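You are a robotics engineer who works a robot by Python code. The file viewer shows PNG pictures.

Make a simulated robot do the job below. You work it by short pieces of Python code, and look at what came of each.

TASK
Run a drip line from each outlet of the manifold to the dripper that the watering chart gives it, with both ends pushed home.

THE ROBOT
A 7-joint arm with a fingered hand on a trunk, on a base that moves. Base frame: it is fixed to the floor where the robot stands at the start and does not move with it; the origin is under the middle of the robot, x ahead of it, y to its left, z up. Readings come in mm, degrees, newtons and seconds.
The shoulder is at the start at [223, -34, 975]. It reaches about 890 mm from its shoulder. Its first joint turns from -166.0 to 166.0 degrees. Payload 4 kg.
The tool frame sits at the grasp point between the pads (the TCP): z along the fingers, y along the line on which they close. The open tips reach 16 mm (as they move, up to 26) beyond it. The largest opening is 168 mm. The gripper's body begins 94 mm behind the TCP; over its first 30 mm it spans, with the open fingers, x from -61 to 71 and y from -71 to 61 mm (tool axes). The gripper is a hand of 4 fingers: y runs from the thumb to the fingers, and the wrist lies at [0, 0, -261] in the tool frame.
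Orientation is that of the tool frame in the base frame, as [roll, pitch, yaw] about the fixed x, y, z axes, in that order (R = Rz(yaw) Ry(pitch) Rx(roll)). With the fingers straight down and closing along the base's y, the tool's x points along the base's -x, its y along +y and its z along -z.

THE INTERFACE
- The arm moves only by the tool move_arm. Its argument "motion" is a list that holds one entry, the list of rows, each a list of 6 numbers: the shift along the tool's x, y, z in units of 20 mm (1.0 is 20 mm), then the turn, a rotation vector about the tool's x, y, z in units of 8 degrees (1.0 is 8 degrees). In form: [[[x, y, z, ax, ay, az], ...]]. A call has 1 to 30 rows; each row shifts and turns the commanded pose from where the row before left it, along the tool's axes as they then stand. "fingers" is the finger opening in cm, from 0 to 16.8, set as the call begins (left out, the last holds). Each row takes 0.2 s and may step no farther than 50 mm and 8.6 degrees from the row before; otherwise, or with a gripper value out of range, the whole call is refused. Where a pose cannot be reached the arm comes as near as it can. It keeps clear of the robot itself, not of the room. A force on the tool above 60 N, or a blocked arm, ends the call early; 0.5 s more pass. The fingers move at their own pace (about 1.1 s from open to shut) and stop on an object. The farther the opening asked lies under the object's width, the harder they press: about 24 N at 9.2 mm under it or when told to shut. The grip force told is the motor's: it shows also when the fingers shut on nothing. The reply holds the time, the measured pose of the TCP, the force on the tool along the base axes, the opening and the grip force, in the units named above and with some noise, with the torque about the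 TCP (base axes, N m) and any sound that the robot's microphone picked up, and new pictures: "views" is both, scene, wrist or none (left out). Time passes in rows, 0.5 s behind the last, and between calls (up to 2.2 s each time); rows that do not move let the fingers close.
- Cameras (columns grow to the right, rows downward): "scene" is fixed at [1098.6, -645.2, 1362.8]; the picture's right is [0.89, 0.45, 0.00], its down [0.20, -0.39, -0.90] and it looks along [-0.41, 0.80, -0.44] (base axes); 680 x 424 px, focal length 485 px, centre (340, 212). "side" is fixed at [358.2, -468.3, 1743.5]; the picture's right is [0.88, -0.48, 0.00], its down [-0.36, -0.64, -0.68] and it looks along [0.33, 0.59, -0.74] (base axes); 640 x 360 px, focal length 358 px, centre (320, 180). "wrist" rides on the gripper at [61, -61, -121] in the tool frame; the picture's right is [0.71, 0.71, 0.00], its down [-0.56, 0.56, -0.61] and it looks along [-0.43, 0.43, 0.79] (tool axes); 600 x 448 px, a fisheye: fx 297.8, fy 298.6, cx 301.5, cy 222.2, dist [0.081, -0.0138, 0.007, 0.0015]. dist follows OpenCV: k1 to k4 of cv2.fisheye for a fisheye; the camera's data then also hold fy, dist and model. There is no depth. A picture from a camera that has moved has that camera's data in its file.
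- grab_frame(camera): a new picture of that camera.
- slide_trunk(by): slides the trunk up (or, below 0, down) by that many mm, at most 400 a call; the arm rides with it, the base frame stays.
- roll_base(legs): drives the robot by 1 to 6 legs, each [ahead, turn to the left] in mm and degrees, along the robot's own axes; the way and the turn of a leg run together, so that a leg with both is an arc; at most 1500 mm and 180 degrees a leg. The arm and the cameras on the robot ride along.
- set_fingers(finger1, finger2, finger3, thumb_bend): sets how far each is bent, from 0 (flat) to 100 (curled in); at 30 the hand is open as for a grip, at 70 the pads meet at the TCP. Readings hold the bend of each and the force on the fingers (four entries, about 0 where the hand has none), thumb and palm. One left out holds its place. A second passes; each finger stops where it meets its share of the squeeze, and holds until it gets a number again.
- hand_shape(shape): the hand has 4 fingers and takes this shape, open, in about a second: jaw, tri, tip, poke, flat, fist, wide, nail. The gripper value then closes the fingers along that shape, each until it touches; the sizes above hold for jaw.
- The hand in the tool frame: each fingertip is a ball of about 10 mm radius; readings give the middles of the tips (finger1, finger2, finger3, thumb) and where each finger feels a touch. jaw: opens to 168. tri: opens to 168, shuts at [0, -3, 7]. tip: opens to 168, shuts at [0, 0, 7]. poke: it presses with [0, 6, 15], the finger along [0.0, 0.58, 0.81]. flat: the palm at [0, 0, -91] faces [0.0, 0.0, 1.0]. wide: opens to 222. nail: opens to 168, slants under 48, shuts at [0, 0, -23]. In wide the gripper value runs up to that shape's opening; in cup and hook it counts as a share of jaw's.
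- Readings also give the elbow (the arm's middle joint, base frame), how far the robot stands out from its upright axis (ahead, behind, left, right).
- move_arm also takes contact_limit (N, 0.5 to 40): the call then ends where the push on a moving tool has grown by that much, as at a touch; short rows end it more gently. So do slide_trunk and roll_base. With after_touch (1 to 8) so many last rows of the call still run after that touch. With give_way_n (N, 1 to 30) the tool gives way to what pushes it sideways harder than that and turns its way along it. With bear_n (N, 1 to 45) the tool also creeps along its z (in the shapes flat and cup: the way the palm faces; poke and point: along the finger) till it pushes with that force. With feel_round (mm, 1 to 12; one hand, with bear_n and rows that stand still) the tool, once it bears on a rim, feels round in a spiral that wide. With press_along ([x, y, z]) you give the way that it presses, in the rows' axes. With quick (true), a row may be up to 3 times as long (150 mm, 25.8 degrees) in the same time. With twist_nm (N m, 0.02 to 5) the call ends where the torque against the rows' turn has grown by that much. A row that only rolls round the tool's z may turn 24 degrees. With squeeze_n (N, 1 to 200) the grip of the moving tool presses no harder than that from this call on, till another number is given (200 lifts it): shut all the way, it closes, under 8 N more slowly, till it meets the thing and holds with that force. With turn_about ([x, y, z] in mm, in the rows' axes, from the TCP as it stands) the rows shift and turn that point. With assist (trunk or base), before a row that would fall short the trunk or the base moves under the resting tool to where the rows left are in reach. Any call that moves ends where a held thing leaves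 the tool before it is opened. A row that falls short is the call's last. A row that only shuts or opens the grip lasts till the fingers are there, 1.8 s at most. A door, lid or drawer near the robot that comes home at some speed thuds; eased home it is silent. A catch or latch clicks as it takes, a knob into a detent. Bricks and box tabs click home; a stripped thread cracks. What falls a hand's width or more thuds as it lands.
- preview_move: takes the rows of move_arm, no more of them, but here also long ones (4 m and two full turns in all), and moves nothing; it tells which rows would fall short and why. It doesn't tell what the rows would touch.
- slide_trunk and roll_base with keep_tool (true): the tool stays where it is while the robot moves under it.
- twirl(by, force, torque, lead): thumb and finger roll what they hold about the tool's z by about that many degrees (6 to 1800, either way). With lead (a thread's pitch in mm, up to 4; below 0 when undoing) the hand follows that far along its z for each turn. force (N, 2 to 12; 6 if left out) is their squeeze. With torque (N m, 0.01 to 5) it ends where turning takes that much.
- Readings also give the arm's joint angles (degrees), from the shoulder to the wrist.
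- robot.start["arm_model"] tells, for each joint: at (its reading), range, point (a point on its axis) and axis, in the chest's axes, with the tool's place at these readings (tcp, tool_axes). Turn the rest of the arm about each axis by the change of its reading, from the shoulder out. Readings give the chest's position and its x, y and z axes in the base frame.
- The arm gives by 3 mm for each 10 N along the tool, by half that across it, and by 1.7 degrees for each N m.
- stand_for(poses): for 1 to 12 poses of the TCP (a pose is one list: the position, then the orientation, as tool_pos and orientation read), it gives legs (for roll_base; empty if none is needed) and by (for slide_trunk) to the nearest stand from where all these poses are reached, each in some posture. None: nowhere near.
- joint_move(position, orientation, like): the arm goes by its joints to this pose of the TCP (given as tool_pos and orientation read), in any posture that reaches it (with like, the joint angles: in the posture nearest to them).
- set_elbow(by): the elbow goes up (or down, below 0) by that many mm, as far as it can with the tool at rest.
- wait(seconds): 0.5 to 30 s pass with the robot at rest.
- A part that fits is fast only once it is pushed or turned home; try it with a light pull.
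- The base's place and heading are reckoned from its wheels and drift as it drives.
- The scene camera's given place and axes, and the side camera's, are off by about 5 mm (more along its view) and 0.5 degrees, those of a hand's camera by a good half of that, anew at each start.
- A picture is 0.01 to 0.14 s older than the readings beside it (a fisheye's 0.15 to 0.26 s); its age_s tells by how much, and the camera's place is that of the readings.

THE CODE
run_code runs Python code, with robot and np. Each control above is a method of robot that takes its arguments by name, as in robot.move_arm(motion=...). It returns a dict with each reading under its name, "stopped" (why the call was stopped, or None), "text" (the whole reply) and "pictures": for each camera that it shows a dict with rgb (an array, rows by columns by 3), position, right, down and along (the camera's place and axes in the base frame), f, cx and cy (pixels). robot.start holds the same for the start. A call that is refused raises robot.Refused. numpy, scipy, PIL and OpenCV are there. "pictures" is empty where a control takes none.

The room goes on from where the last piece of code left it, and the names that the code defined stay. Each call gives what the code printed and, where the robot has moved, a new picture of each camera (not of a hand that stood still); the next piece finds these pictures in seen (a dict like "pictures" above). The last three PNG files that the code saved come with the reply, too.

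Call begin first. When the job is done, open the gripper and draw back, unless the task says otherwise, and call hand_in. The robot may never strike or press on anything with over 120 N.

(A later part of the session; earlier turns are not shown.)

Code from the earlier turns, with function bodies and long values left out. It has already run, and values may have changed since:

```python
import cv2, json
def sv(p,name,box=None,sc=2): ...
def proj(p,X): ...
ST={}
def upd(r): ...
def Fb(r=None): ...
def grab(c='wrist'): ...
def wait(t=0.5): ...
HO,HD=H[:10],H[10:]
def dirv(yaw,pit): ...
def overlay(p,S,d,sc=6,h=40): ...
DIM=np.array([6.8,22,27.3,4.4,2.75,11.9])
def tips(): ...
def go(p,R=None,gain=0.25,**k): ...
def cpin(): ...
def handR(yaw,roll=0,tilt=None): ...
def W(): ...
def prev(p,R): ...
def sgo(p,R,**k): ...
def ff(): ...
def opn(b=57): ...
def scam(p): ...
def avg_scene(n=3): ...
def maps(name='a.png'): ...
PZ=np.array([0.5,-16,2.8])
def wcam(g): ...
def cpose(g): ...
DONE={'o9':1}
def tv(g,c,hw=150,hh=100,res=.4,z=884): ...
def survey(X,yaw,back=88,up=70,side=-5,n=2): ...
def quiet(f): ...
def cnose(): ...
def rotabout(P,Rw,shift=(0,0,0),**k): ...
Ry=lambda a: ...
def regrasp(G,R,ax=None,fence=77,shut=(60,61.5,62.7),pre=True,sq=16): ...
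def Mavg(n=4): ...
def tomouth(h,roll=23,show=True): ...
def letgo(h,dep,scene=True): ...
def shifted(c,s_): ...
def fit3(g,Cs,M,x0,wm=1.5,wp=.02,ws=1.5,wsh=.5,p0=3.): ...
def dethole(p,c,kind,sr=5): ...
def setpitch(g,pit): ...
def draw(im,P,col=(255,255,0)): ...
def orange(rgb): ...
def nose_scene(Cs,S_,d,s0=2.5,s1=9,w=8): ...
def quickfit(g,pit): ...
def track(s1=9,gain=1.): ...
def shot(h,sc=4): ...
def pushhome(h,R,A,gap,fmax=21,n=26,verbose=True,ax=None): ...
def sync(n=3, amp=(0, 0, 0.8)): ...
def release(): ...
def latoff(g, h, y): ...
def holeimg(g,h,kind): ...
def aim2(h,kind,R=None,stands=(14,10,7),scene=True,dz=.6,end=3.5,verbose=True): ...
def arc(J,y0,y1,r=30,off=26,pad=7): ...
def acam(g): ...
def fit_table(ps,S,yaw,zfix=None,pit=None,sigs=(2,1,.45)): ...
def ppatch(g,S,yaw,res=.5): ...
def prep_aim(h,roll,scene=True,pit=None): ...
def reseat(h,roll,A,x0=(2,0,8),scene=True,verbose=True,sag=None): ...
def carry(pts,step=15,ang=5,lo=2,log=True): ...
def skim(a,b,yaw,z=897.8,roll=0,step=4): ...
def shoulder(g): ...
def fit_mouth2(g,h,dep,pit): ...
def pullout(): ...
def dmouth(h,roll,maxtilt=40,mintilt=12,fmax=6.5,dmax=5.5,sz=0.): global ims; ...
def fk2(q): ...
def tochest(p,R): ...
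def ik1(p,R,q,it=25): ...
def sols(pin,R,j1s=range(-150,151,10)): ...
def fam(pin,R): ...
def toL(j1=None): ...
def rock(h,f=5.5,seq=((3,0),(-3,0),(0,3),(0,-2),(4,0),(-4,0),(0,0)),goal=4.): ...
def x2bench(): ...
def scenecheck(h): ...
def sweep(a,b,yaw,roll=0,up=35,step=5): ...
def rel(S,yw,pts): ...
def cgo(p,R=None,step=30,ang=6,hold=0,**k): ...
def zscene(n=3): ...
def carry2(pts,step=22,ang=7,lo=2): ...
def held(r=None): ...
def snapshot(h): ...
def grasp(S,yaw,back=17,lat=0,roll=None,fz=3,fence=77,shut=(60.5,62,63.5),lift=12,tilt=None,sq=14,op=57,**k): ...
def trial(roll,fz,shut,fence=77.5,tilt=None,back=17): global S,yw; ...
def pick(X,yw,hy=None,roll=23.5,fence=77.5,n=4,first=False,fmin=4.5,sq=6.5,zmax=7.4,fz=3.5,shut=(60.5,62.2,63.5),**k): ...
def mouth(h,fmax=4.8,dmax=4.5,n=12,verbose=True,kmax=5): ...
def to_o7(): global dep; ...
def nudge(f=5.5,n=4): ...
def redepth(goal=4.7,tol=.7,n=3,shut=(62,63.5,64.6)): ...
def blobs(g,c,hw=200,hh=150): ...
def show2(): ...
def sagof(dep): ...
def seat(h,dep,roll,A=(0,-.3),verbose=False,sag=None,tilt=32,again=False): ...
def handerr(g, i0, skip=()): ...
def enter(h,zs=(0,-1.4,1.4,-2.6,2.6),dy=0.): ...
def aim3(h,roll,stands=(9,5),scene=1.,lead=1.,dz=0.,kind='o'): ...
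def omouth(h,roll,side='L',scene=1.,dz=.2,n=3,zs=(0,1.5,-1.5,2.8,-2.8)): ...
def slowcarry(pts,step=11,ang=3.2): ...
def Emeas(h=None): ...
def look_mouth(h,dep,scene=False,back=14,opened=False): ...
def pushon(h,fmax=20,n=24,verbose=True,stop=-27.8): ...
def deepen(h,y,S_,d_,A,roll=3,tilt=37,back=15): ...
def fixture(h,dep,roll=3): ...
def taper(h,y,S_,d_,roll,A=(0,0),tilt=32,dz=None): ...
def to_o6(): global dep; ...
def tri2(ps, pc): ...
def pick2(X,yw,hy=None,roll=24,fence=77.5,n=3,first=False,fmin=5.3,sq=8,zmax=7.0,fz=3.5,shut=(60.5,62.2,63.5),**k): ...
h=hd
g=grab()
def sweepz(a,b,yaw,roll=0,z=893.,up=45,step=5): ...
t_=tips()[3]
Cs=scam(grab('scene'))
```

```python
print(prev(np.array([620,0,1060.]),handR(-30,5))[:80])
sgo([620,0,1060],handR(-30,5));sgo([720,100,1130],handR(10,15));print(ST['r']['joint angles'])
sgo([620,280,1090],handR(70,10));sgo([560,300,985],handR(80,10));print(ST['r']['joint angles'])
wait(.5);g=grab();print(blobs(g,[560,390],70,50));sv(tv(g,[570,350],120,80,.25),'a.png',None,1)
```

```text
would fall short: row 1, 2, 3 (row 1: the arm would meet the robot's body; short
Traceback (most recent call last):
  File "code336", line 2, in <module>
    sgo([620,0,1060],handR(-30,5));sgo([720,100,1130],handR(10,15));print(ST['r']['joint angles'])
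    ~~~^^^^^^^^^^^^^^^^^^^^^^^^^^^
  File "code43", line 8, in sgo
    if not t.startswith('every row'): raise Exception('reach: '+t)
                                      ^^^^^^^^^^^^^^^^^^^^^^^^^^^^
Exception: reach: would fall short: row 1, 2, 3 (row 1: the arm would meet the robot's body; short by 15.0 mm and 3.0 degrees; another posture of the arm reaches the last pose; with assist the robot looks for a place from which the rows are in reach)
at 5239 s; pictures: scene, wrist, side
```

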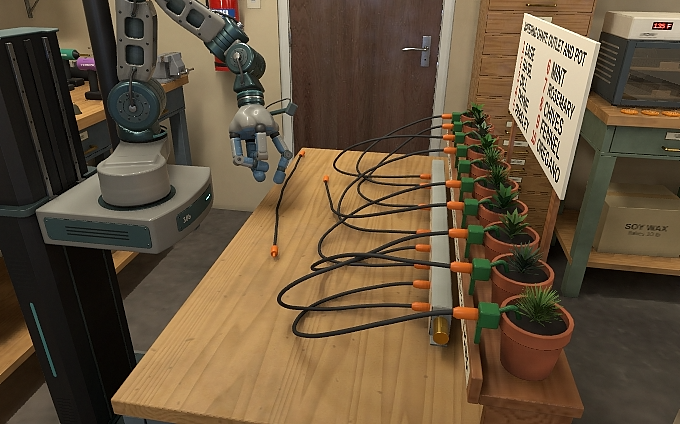

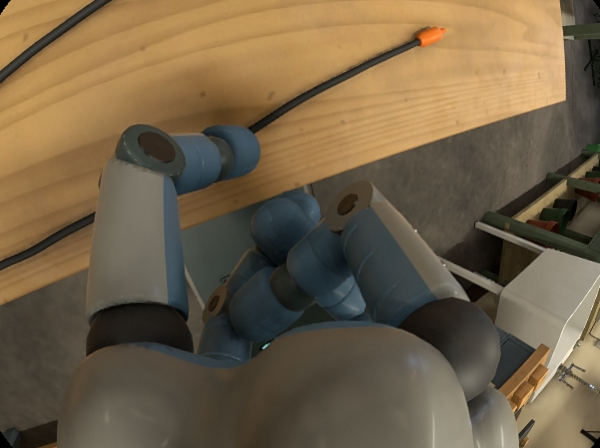

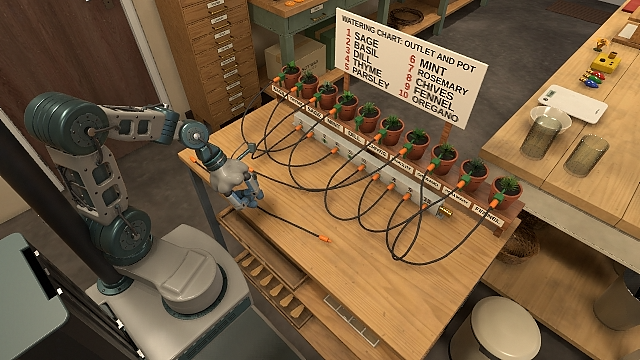

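```python
def tryseq(c):
    for p_,y_,r_ in c:
        t=prev(np.array(p_,float),handR(y_,r_));print(p_,y_,t[:40])
        if t.startswith('every row'): sgo(p_,handR(y_,r_));return True
    return False
tryseq([([630,-40,1000],-55,-5),([620,-60,970],-55,-5),([600,-100,960],-60,-5)]);print(ST['r']['joint angles'])
tryseq([([700,-20,1100],-30,5),([680,-60,1080],-45,5)]);print(ST['r']['joint angles'])
sgo([740,100,1130],handR(10,15));print(ST['r']['joint angles'])
sgo([640,280,1100],handR(70,10));sgo([560,300,985],handR(80,10));print(ST['r']['joint angles'])
wait(.5);g=grab();print(blobs(g,[560,390],70,50));sv(tv(g,[570,350],120,80,.25),'a.png',None,1)
```

```text
[630, -40, 1000] -55 every row is in reach
[-92.2, 92.9, 2.4, 120.8, 34.6, 36.8, 117.8]
[700, -20, 1100] -30 every row is in reach
[-88.3, 107.4, -3.8, 106.3, 2.6, 47.0, 100.9]
[-74.5, 105.0, 5.7, 91.9, -54.5, 52.8, 107.0]
[-101.9, 103.9, 19.3, 104.9, -50.7, 48.1, 52.9]
[(array([533.6, 395.7]), np.float64(88.82529467210645), np.int32(1337))]
at 5249 s; pictures: scene, wrist, side, a.png
```

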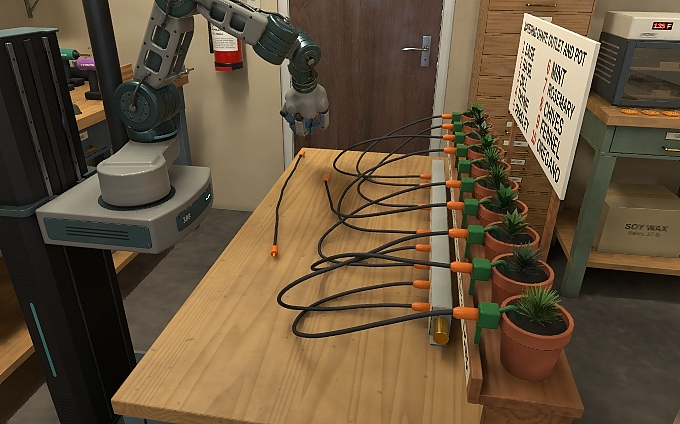

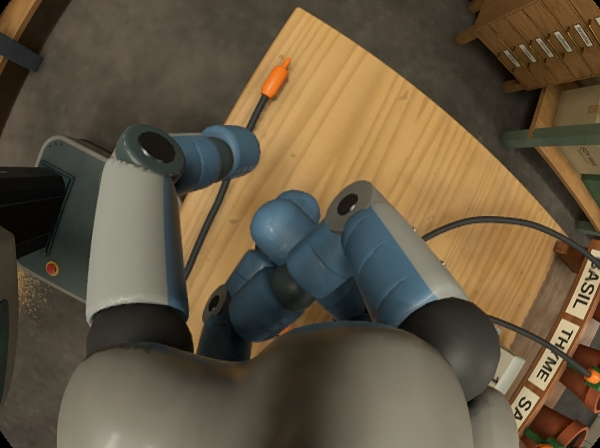

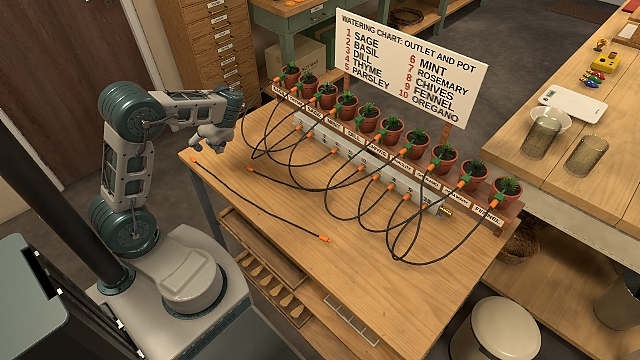

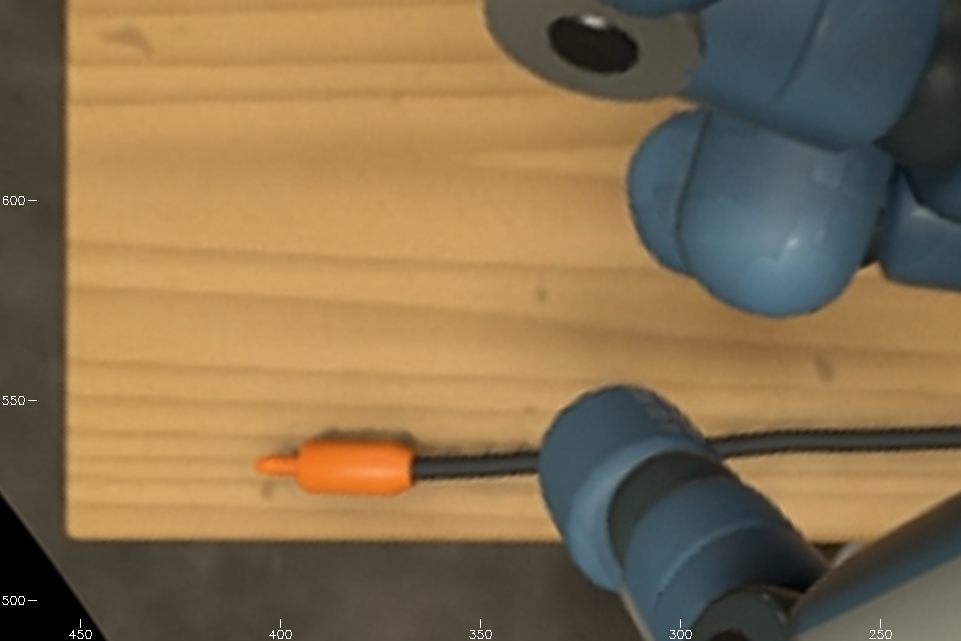

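```python
sweepz([522,285],[[548,285]],80,roll=-5,z=892.5)
sweepz([527,130],[[556,130]],80,roll=-5,z=892.5)
Cs=scam(grab('scene'));sv(tv(Cs,[620,60],400,130,.7),'b.png',None,1)
sgo([560,290,975],handR(85,12));wait(.5);g=grab();bl=blobs(g,[560,390],70,50);print(bl)
S,yw,hy=survey(bl[0][0],bl[0][1],up=55,back=55,side=5);sv(ST['P'],'a.png',None,1.5);print(ST['r']['joint angles'])
```

```text
thumb [518.6 285.  892.4] 893.6 True
thumb [527.9 129.5 893.4] 893.8 True
[(array([547.2, 396.4]), np.float64(89.58565683942737), np.int32(1381))]
survey [547.5 393.6 886.3] 89.6 0.21 cable {33: np.float64(0.0)} hand yaw 89.6
[-82.3, 77.4, 28.1, 108.2, -53.9, 48.7, 53.2]
at 5267 s; pictures: scene, wrist, side, b.png, a.png
```

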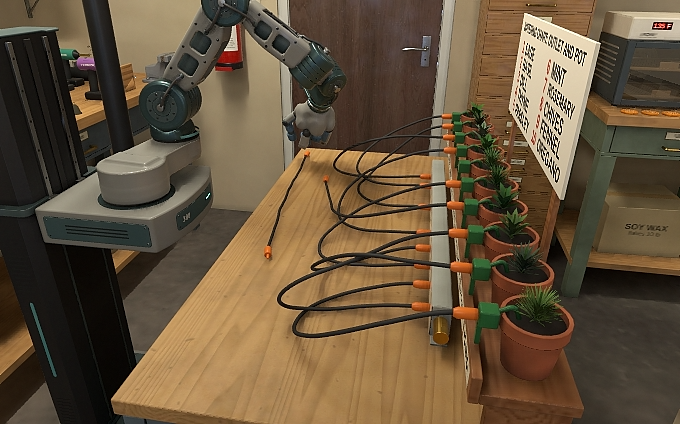

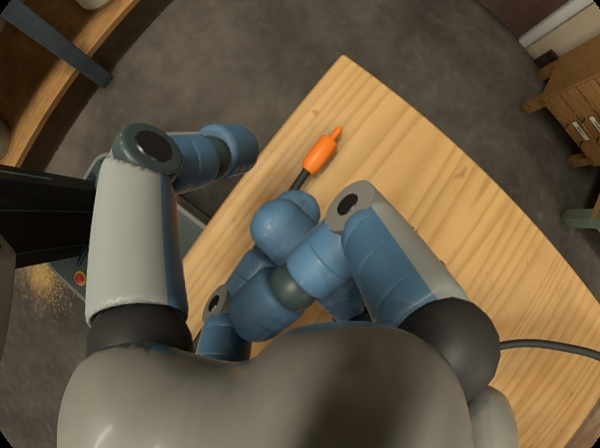

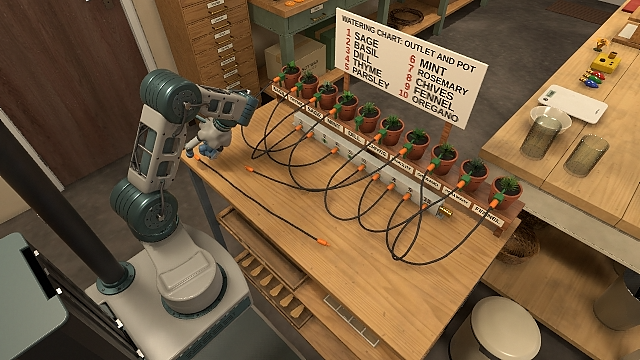

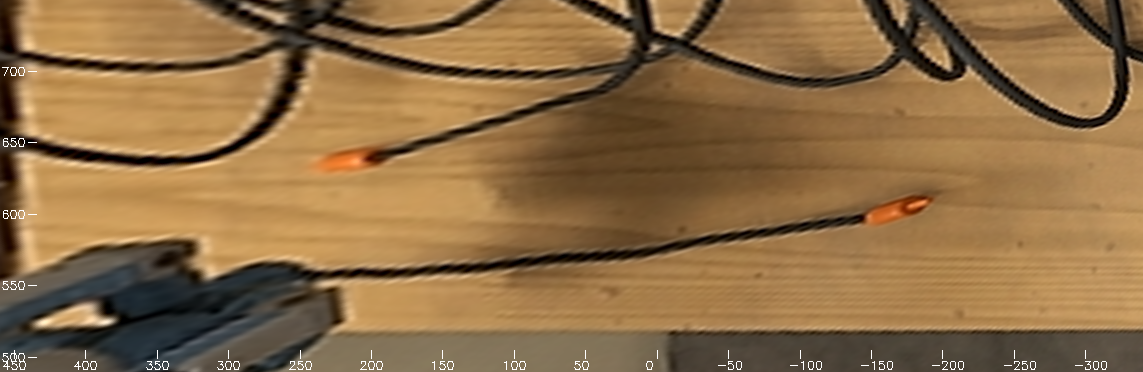

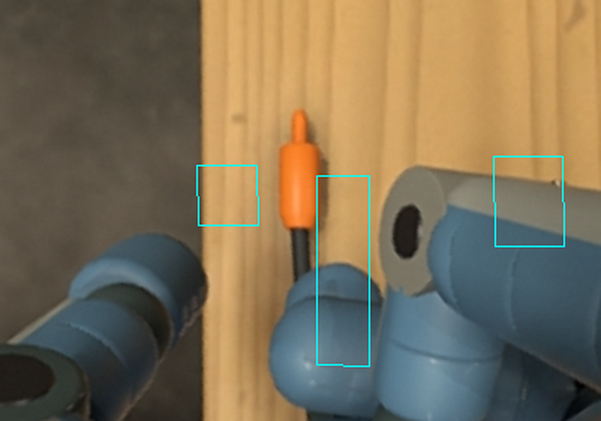

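```python
ok=pick2(S,yw,yw+3,n=4,zmax=6.8);print(ok,ff(),cpin(),ST['r']['joint angles'])
```

```text
down 3.3 (4.5, 0.0) [889.6 896.2] shut 4.6 (5.2, 9.3) [889.5 889.5] up (6.5, 5.8) [77.0, 63.0]
   hold [  2.9  -6.2   2.8  -0.1 -18.9   6.7] (6.5, 5.7)
True (6.5, 5.7) [547.8 375.8 894.3] [-80.1, 68.8, 38.4, 102.1, -51.1, 45.0, 51.6]
at 5280 s; pictures: scene, wrist, side
```

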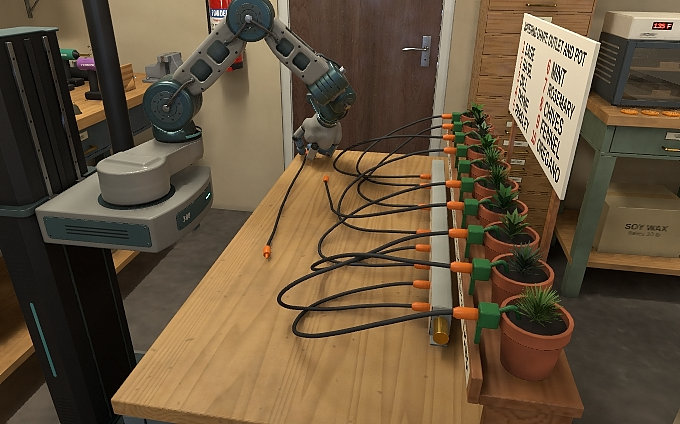

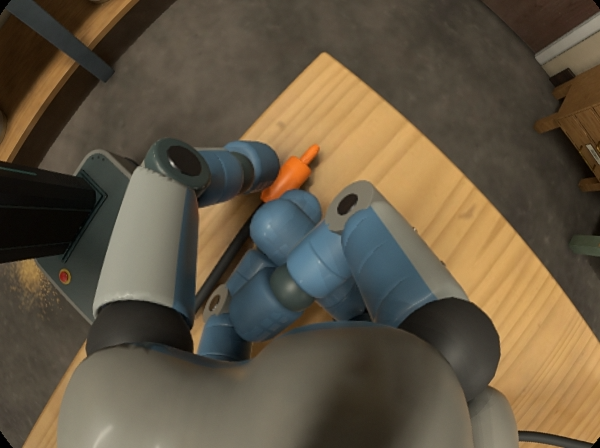

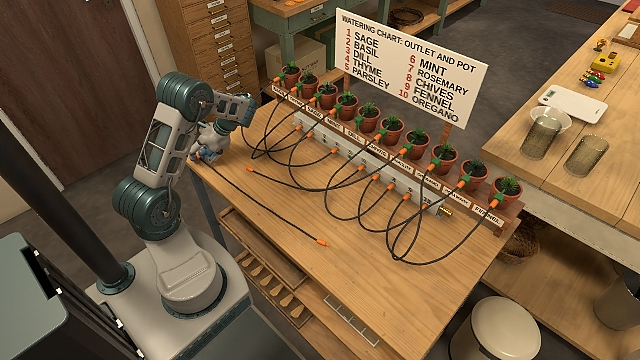

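```python
h=HO[2];print(h)
slowcarry([([552,355,906],94,18),([560,235,912],93,13),([578,130,918],86,13)],step=11,ang=3.2)
Cs=scam(grab('scene'));sv(tv(Cs,[650,-130],420,150,.75),'a.png',None,1)
```

```text
[904.3 107.7 902.3]
   c 94 (6.4, 5.6) [[2.9, -6.2, 2.2], [1.0, -19.9, 7.5]]
   c 93 (6.3, 5.5) [[3.4, -6.1, 2.1], [-1.1, -19.2, 7.7]]
   c 86 (6.4, 5.5) [[2.5, -6.1, 2.1], [-0.1, -19.0, 6.6]]
at 5286 s; pictures: scene, wrist, side, a.png
```

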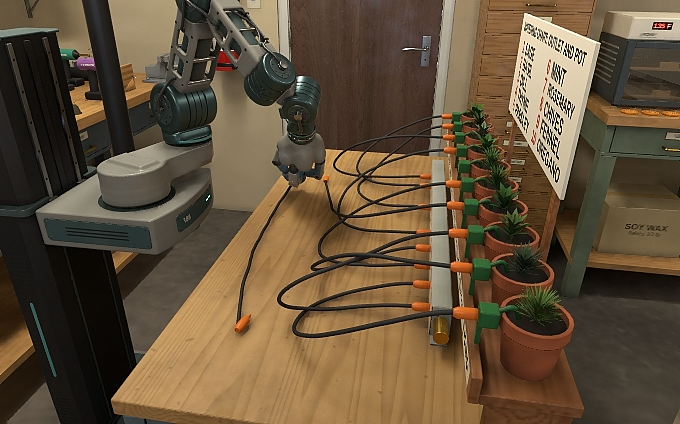

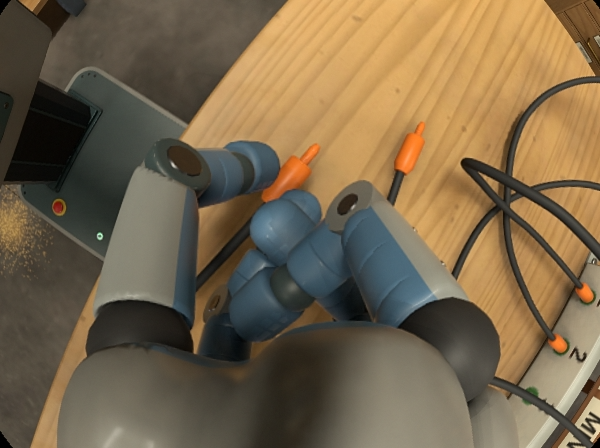

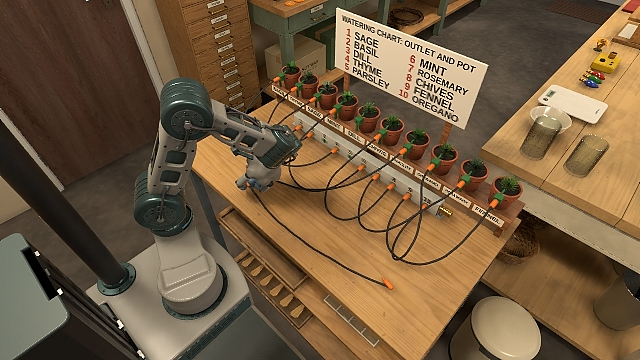

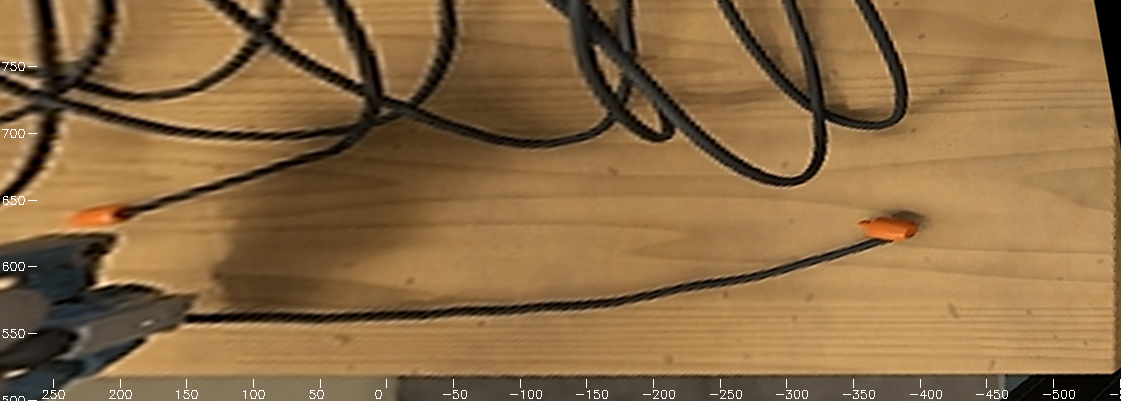

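```python
slowcarry([([625,88,940],66,12),([690,52,958],39,11),([760,38,958],15,10),([822,38,932],2,10)],step=11,ang=3.2)
print(Fb());Cs=scam(grab('scene'));sv(tv(Cs,[650,-130],420,150,.75),'a.png',None,1)
slowcarry([([828,75,920],1,10),([838,108,914],0,10)],step=9);print(Fb(),Mavg(2))
```

```text
c 66 (6.3, 5.4) [[2.0, -5.8, 2.7], [-0.2, -19.7, 7.6]]
   c 39 (6.2, 5.5) [[2.5, -5.7, 2.3], [0.3, -19.0, 6.8]]
   c 15 (6.3, 5.5) [[0.7, -5.9, 1.6], [-0.5, -17.7, 7.1]]
   c 2 (6.4, 5.5) [[-0.6, -6.6, 1.6], [-0.3, -17.6, 7.4]]
[-0.7  0.1  0.1]
   c 1 (6.4, 5.7) [[0.0, -6.5, 1.9], [0.0, -19.8, 5.8]]
   c 0 (6.8, 5.8) [[0.3, -5.8, 2.1], [-1.0, -18.2, 6.7]]
[-0.5  0.4  0.1] [ -0.2  -5.8   2.6   0.9 -18.9   6.7]
at 5299 s; pictures: scene, wrist, side, a.png
```

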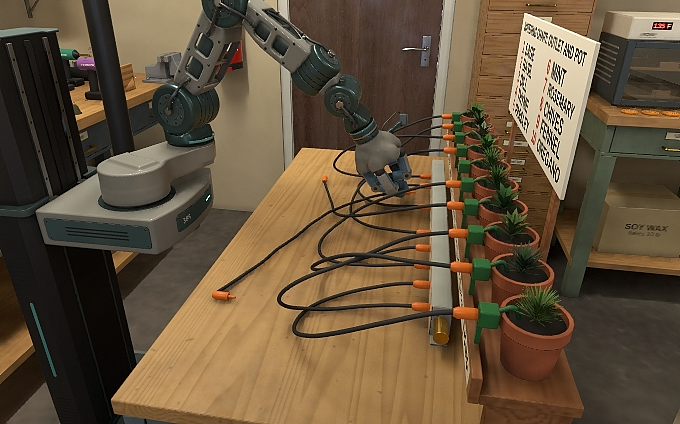

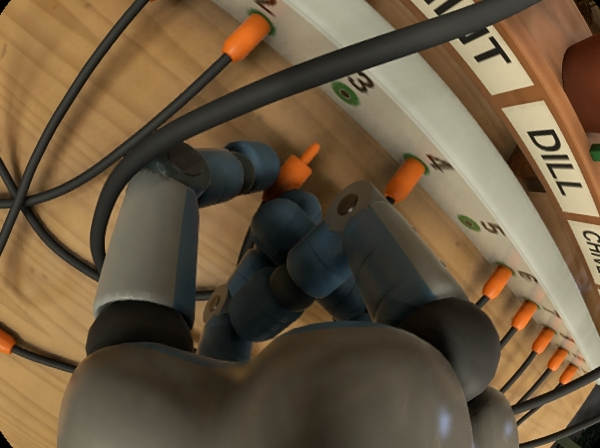

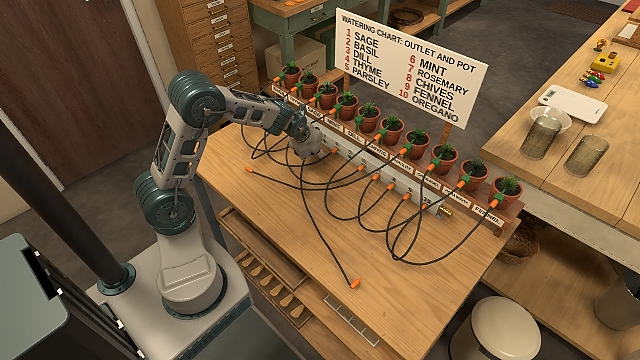

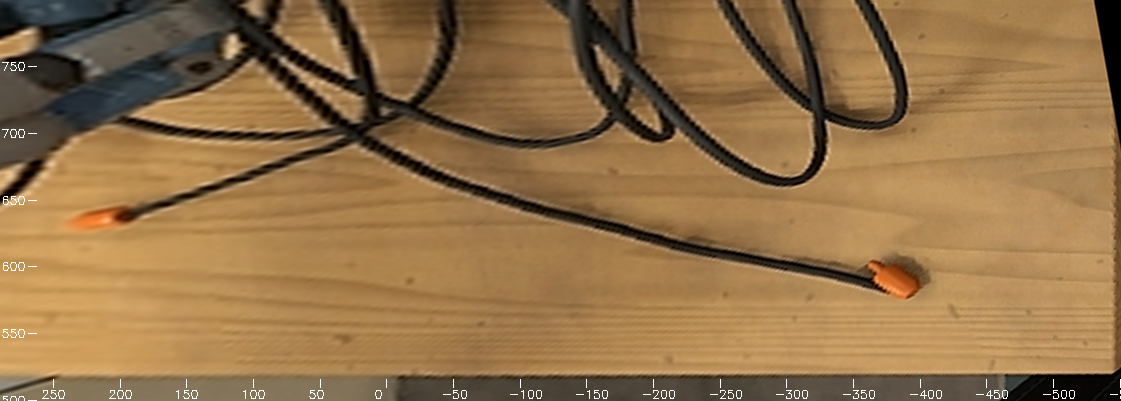

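```python
slowcarry([([856,h[1],904.5],0,11)],step=8)
dep=omouth(h,11,side='L',n=2);print(dep,ff())
```

```text
c 0 (6.7, 5.8) [[0.3, -6.0, 1.9], [-0.1, -19.5, 6.1]]
   aim 9 m 0.4 hole-nose [7.9 4. ] read [ 0.9 -1.5 -0. ] vis None E [ 0.9 -1.5  0.5] scene 0.8 x [ 3.2 12.6  0.2 -3.3  2.  17.9] (6.5, 5.8)
   aim 5 m 0.39 hole-nose [12.1  2.5] read [ 1.2 -1.5  0.3] vis None E [ 1.2 -1.5  0.8] scene 1.5 x [ 3.2 10.   0.2 -7.5  4.8 11.3] (6.6, 5.8)
   probe z 0.2 dep 2.9 slip -2.8 [-3.4  0.  -0.1] [-3.4  0.  -0.1] (3.8, 2.9)
   probe z 1.7 dep 8.3 slip -5.7 [-0.1 -0.1 -0.2] [-0.5  1.   0.1] (3.1, 4.0)
  mouth 3.4/1.7/-0.1/-0.0(+0.0) 4.2/2.0/-0.5/-0.1(+0.0) 14.2/2.9/+0.1/-0.1(+0.0) | lat [1.2 1.7] slip -9.4 F [-2.9  0.1 -0.1] (3.3, 3.0)
14.160328902239268 (3.3, 3.0)
at 5309 s; pictures: scene, wrist, side, a.png
```

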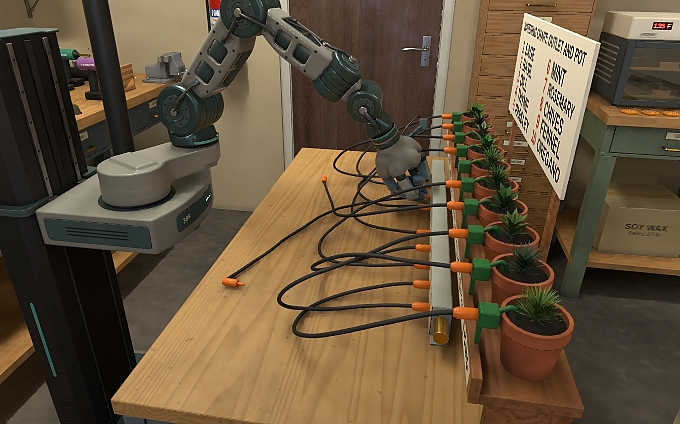

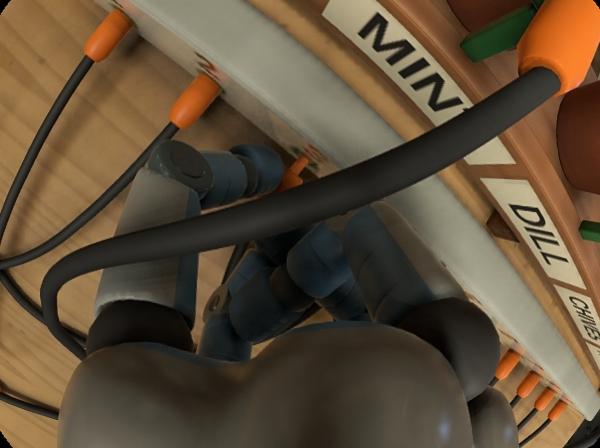

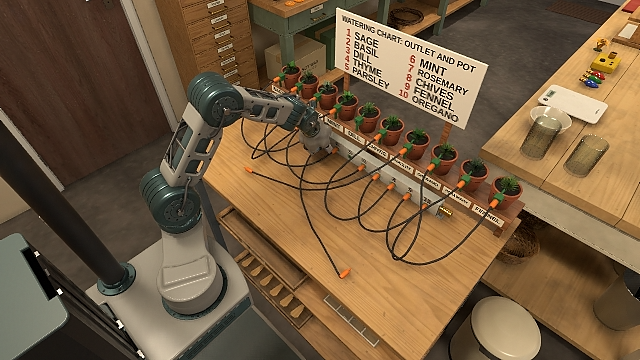

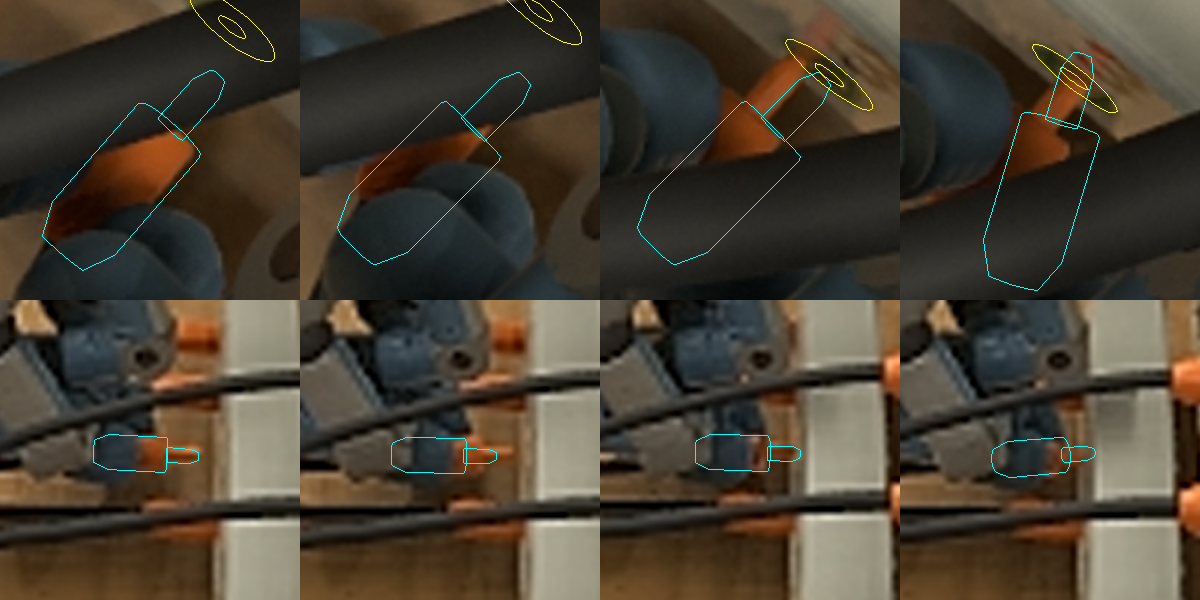

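```python
wait(.5);print(Fb(),ff(),Mavg(3),cpin()-h)
g=grab();cam=wcam(g);uv=proj(cam,h);print(uv)
im=g['rgb'][120:230,250:360];im=np.clip((im/255.)**.7*255*1.1,0,255).astype(np.uint8);im=cv2.resize(im,None,fx=7,fy=7,interpolation=cv2.INTER_CUBIC).copy()
cv2.circle(im,tuple(((np.ravel(uv)-[250,120]+.5)*7).astype(int)),4,(255,255,0),1);sv(im,'a.png',None,1)
```

```text
[-3.1 -0.1 -0.5] (3.3, 3.1) [ -0.3  -6.4   3.    0.3 -19.2   7.1] [-20.9   3.7   2.6]
[304.  157.2]
at 5311 s; pictures: scene, wrist, side, a.png
```

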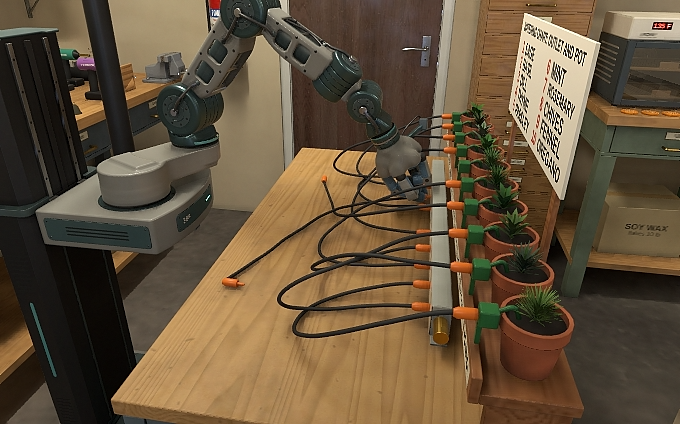

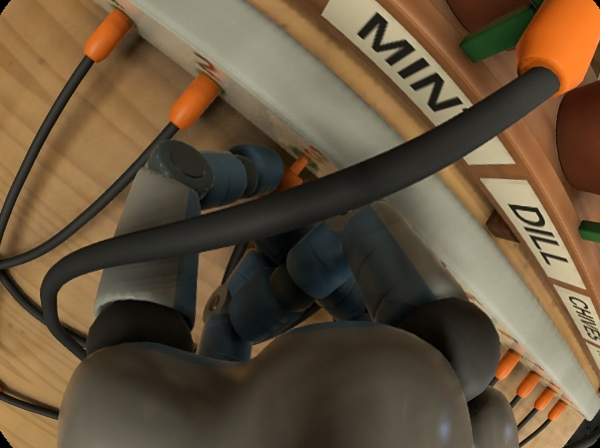

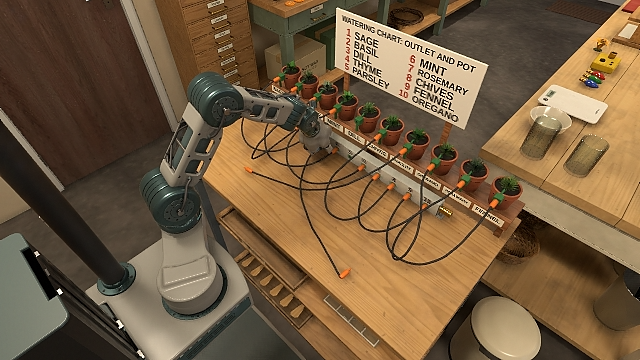

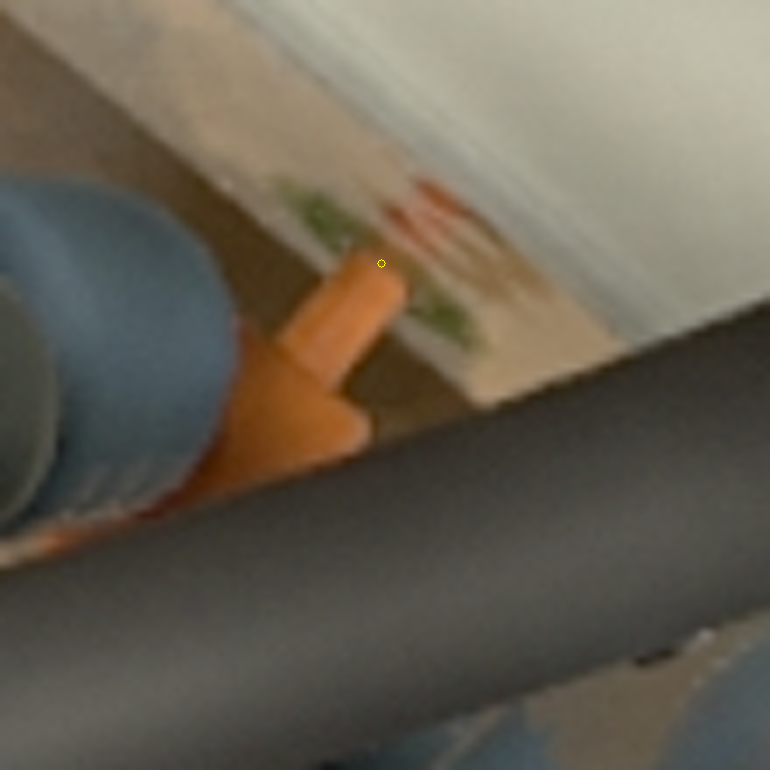

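```python
def zoom(g=None,box=(250,120,360,230),sc=5):
    g=grab() if g is None else g;x0,y0,x1,y1=box;im=g['rgb'][y0:y1,x0:x1];im=np.clip((im/255.)**.7*255*1.1,0,255).astype(np.uint8);return cv2.resize(im,None,fx=sc,fy=sc,interpolation=cv2.INTER_CUBIC)
print(ST['r']['bend'])
upd(robot.set_fingers(thumb_bend=63.7));print(ff(),Fb(),Mavg(2),ST['r']['bend'])
zs_=[zoom()]
if min(ff())>3.5:
    c=ST['cp'].copy()
    for w in (0,-.8,.6,-1.2,1.,-.5):
        F=Fb();c[0]+=.9 if F[0]>-4.2 else (.3 if F[0]>-5.2 else -.1)
        r=cgo(c+[0,0,w-.4],hold=2);print(w,Fb(),ff(),(ST['p']+ST['R']@PZ-h))
        if min(ff())<2.5 or r['stopped']: break
zs_.append(zoom());sv(np.hstack(zs_),'a.png',None,1)
```

```text
[100.0, 86.0, 76.0, 64.0]
(1.9, 2.1) [-0.7 -0.5 -0.4] [ -3.9  -5.8   4.3   0.  -18.9   6.9] [100.0, 86.0, 76.0, 63.0]
at 5314 s; pictures: scene, wrist, side, a.png
```

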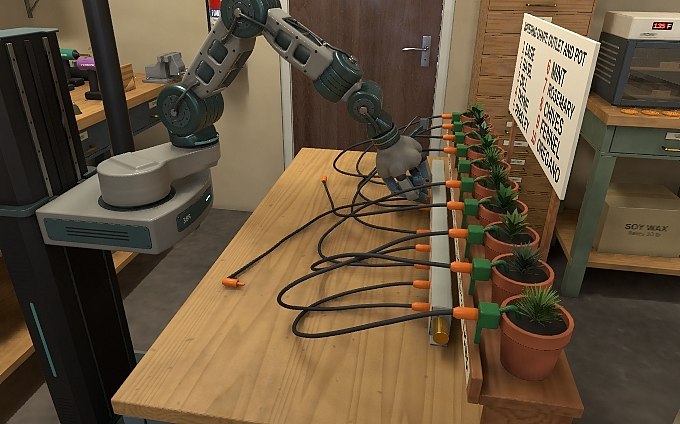

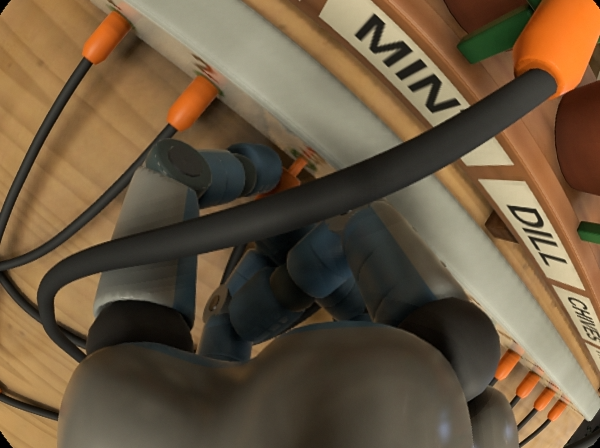

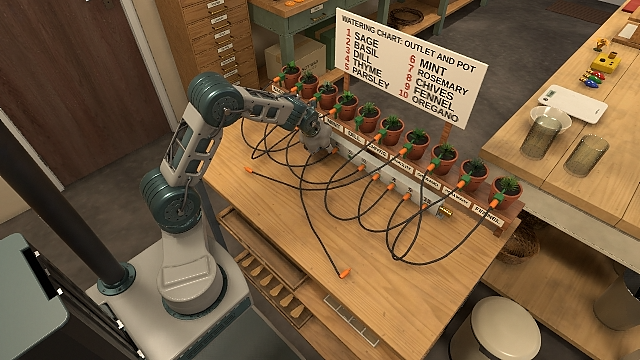

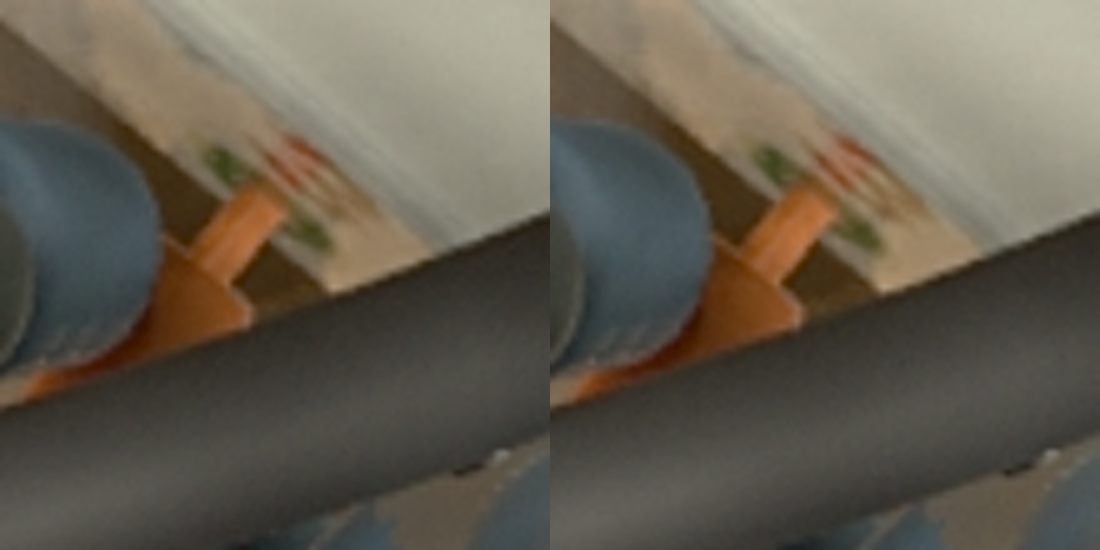

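```python
print(DIM,ST['E'],ST['p']-ST['cp'],np.round(ST['cR'],3),np.round(handR(0,11),3))
```

```text
[ 6.8 22.  27.3  4.4  2.8 11.9] [ 1.2 -1.5  0.8] [-0.1 -0.3  2.8] [[ 0.9  0.   0.5]
 [-0.1 -1.   0.2]
 [ 0.5 -0.2 -0.9]] [[ 0.9  0.   0.5]
 [-0.1 -1.   0.2]
 [ 0.5 -0.2 -0.8]]
at 5314 s; pictures: none, as the robot has not moved
```

```python
Es=[]
for s_ in (-.7,-.7,-.6):
    r=cgo(ST['cp']+[.2,0,s_],hold=2);Es.append(ST['p']-ST['cp']);print(Es[-1],Fb(),ff(),ST['r']['touch'][2:])
Cs=scam(avg_scene(4));S_=h+(3-DIM[5])*dirv(0,0)
sv(np.hstack([cv2.resize(overlay(Cs,S_,dirv(0,0),10,22),(550,550)),zoom()]),'a.png',None,1);print(cpin()-h)
```

```text
[ 0.4 -1.2  1.1] [0.2 0.4 0.7] (3.7, 3.8) [[-1.8, -5.7, 4.3], [0.8, -18.2, 6.6]]
[-0.1 -0.8  0.4] [0.1 0.1 0.6] (3.9, 3.8) [[-2.4, -6.5, 4.1], [-0.6, -19.2, 7.5]]
[-0.3 -0.8  0.9] [-0.2 -0.5  0.7] (4.1, 3.9) [[-1.5, -6.1, 3.5], [0.1, -19.2, 6.9]]
[-20.3   3.7   0.6]
at 5316 s; pictures: scene, wrist, side, a.png
```

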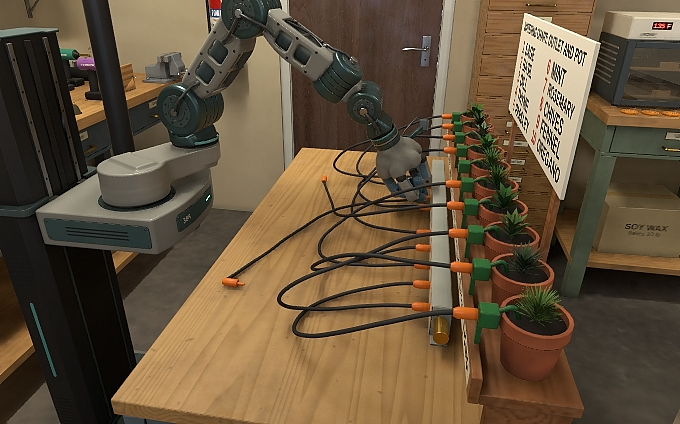

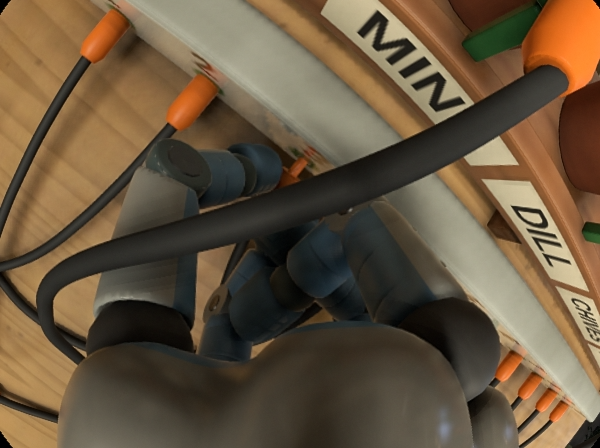

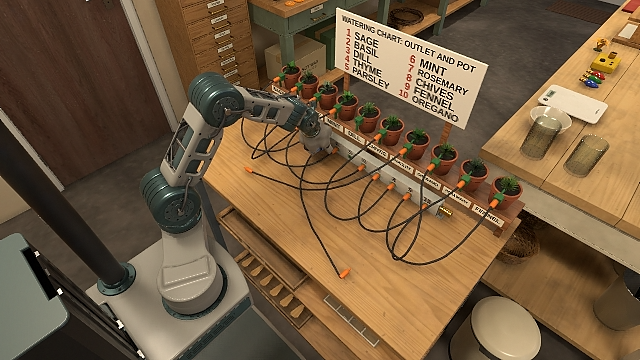

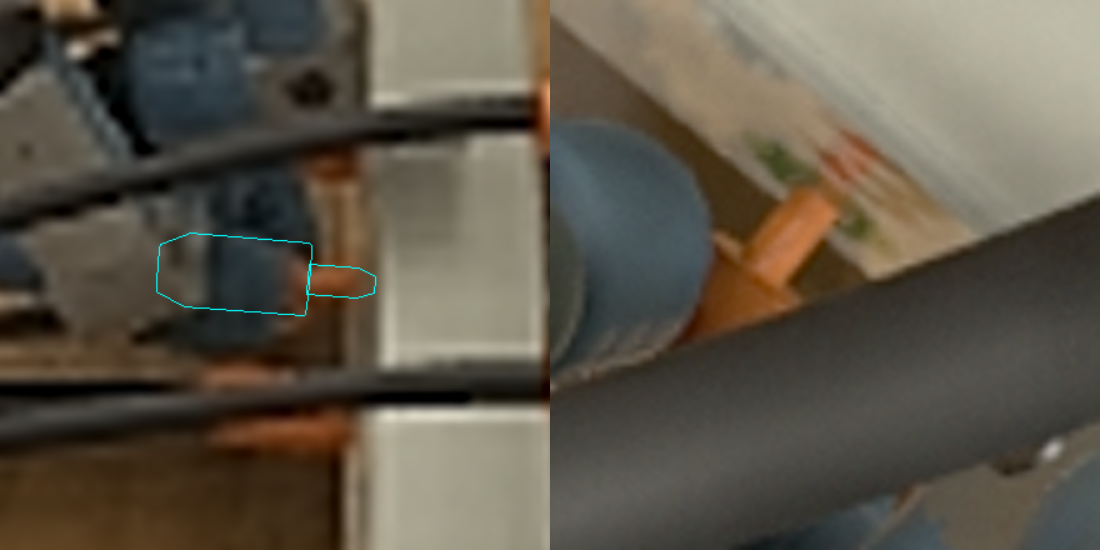

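```python
c=ST['cp']+[0,0,.6]
for w in (0,.7,-.5,.9,0):
    F=Fb();c[0]+=.8 if F[0]>-2.6 else (.2 if F[0]>-3.4 else -.1)
    r=cgo(c+[0,0,w],hold=2);print(w,Fb(),ff(),(ST['p']+ST['R']@PZ-h))
    if min(ff())<2.5 or r['stopped']: break
Cs=scam(avg_scene(4));sv(np.hstack([cv2.resize(overlay(Cs,S_,dirv(0,0),10,22),(550,550)),zoom()]),'a.png',None,1);print(cpin()-h)
```

```text
0 [-1.9  0.4  0.4] (3.7, 4.0) [-20.1   2.7   1.7]
0.7 [-2.9  0.3  0. ] (3.4, 4.1) [-19.7   2.7   1.7]
-0.5 [-3.   0.8  1.3] (3.8, 4.3) [-20.    3.    0.8]
0.9 [-3.2  0.5  0.1] (3.4, 4.2) [-21.4   2.8   2.4]
0 [-4.  -0.2  0.6] (4.0, 4.2) [-19.9   4.    2.1]
[-18.1   3.7   1.2]
at 5320 s; pictures: scene, wrist, side, a.png
```

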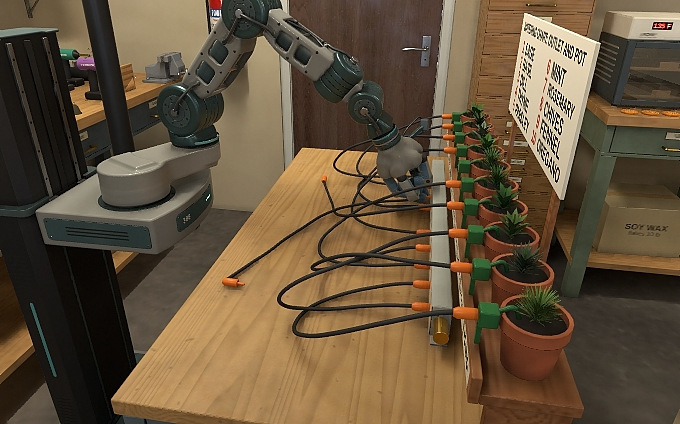

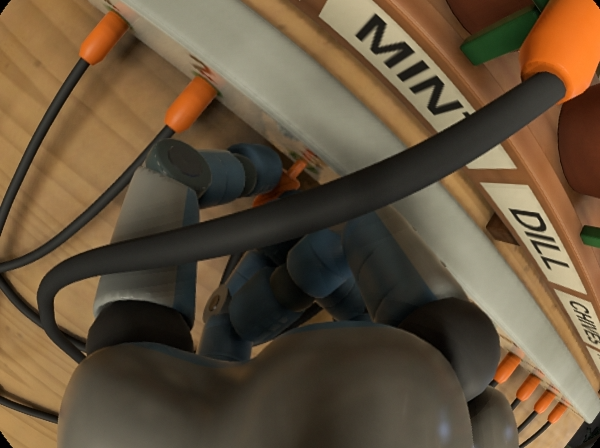

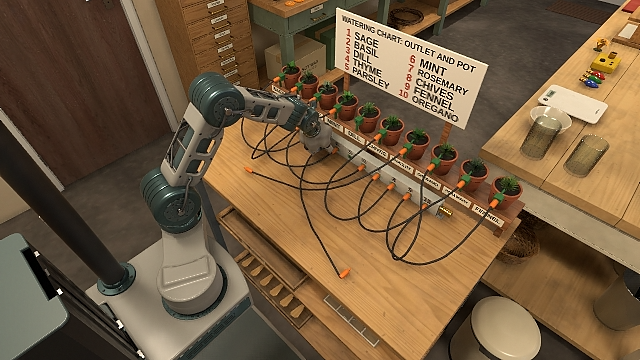

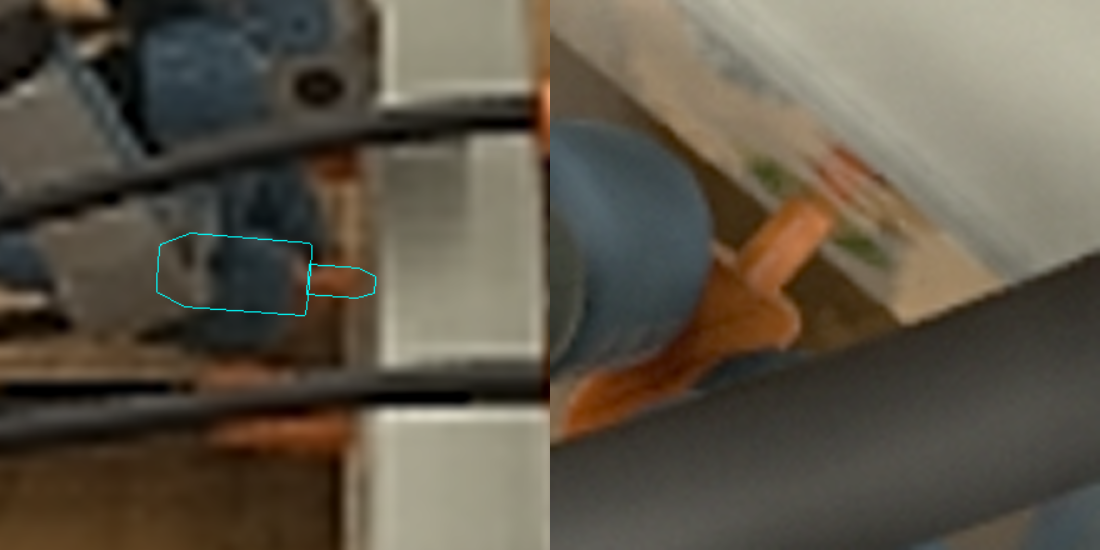

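```python
ST['E']=np.array([0.1,-.6,.8])
F=Fb();cgo(ST['cp']+[min(0,F[0]*.25),0,0],hold=1);opn(57);cgo(ST['cp']+ST['cR']@[0,2,0]);cgo(ST['cp']+[-8,0,0],step=4,hold=2)
Cs=scam(avg_scene(4));d_=dirv(-1,7);S_=h+(3-DIM[5])*d_;g=grab()
sv(np.hstack([cv2.resize(overlay(Cs,S_,d_,10,22),(550,550)),cv2.resize(overlay(wcam(g),S_,d_,5,45),(550,550))]),'a.png',None,1);print(Fb(),ff())
```

```text
[ 0.3 -0.4 -0.2] (0.3, 0.0)
at 5323 s; pictures: scene, wrist, side, a.png
```

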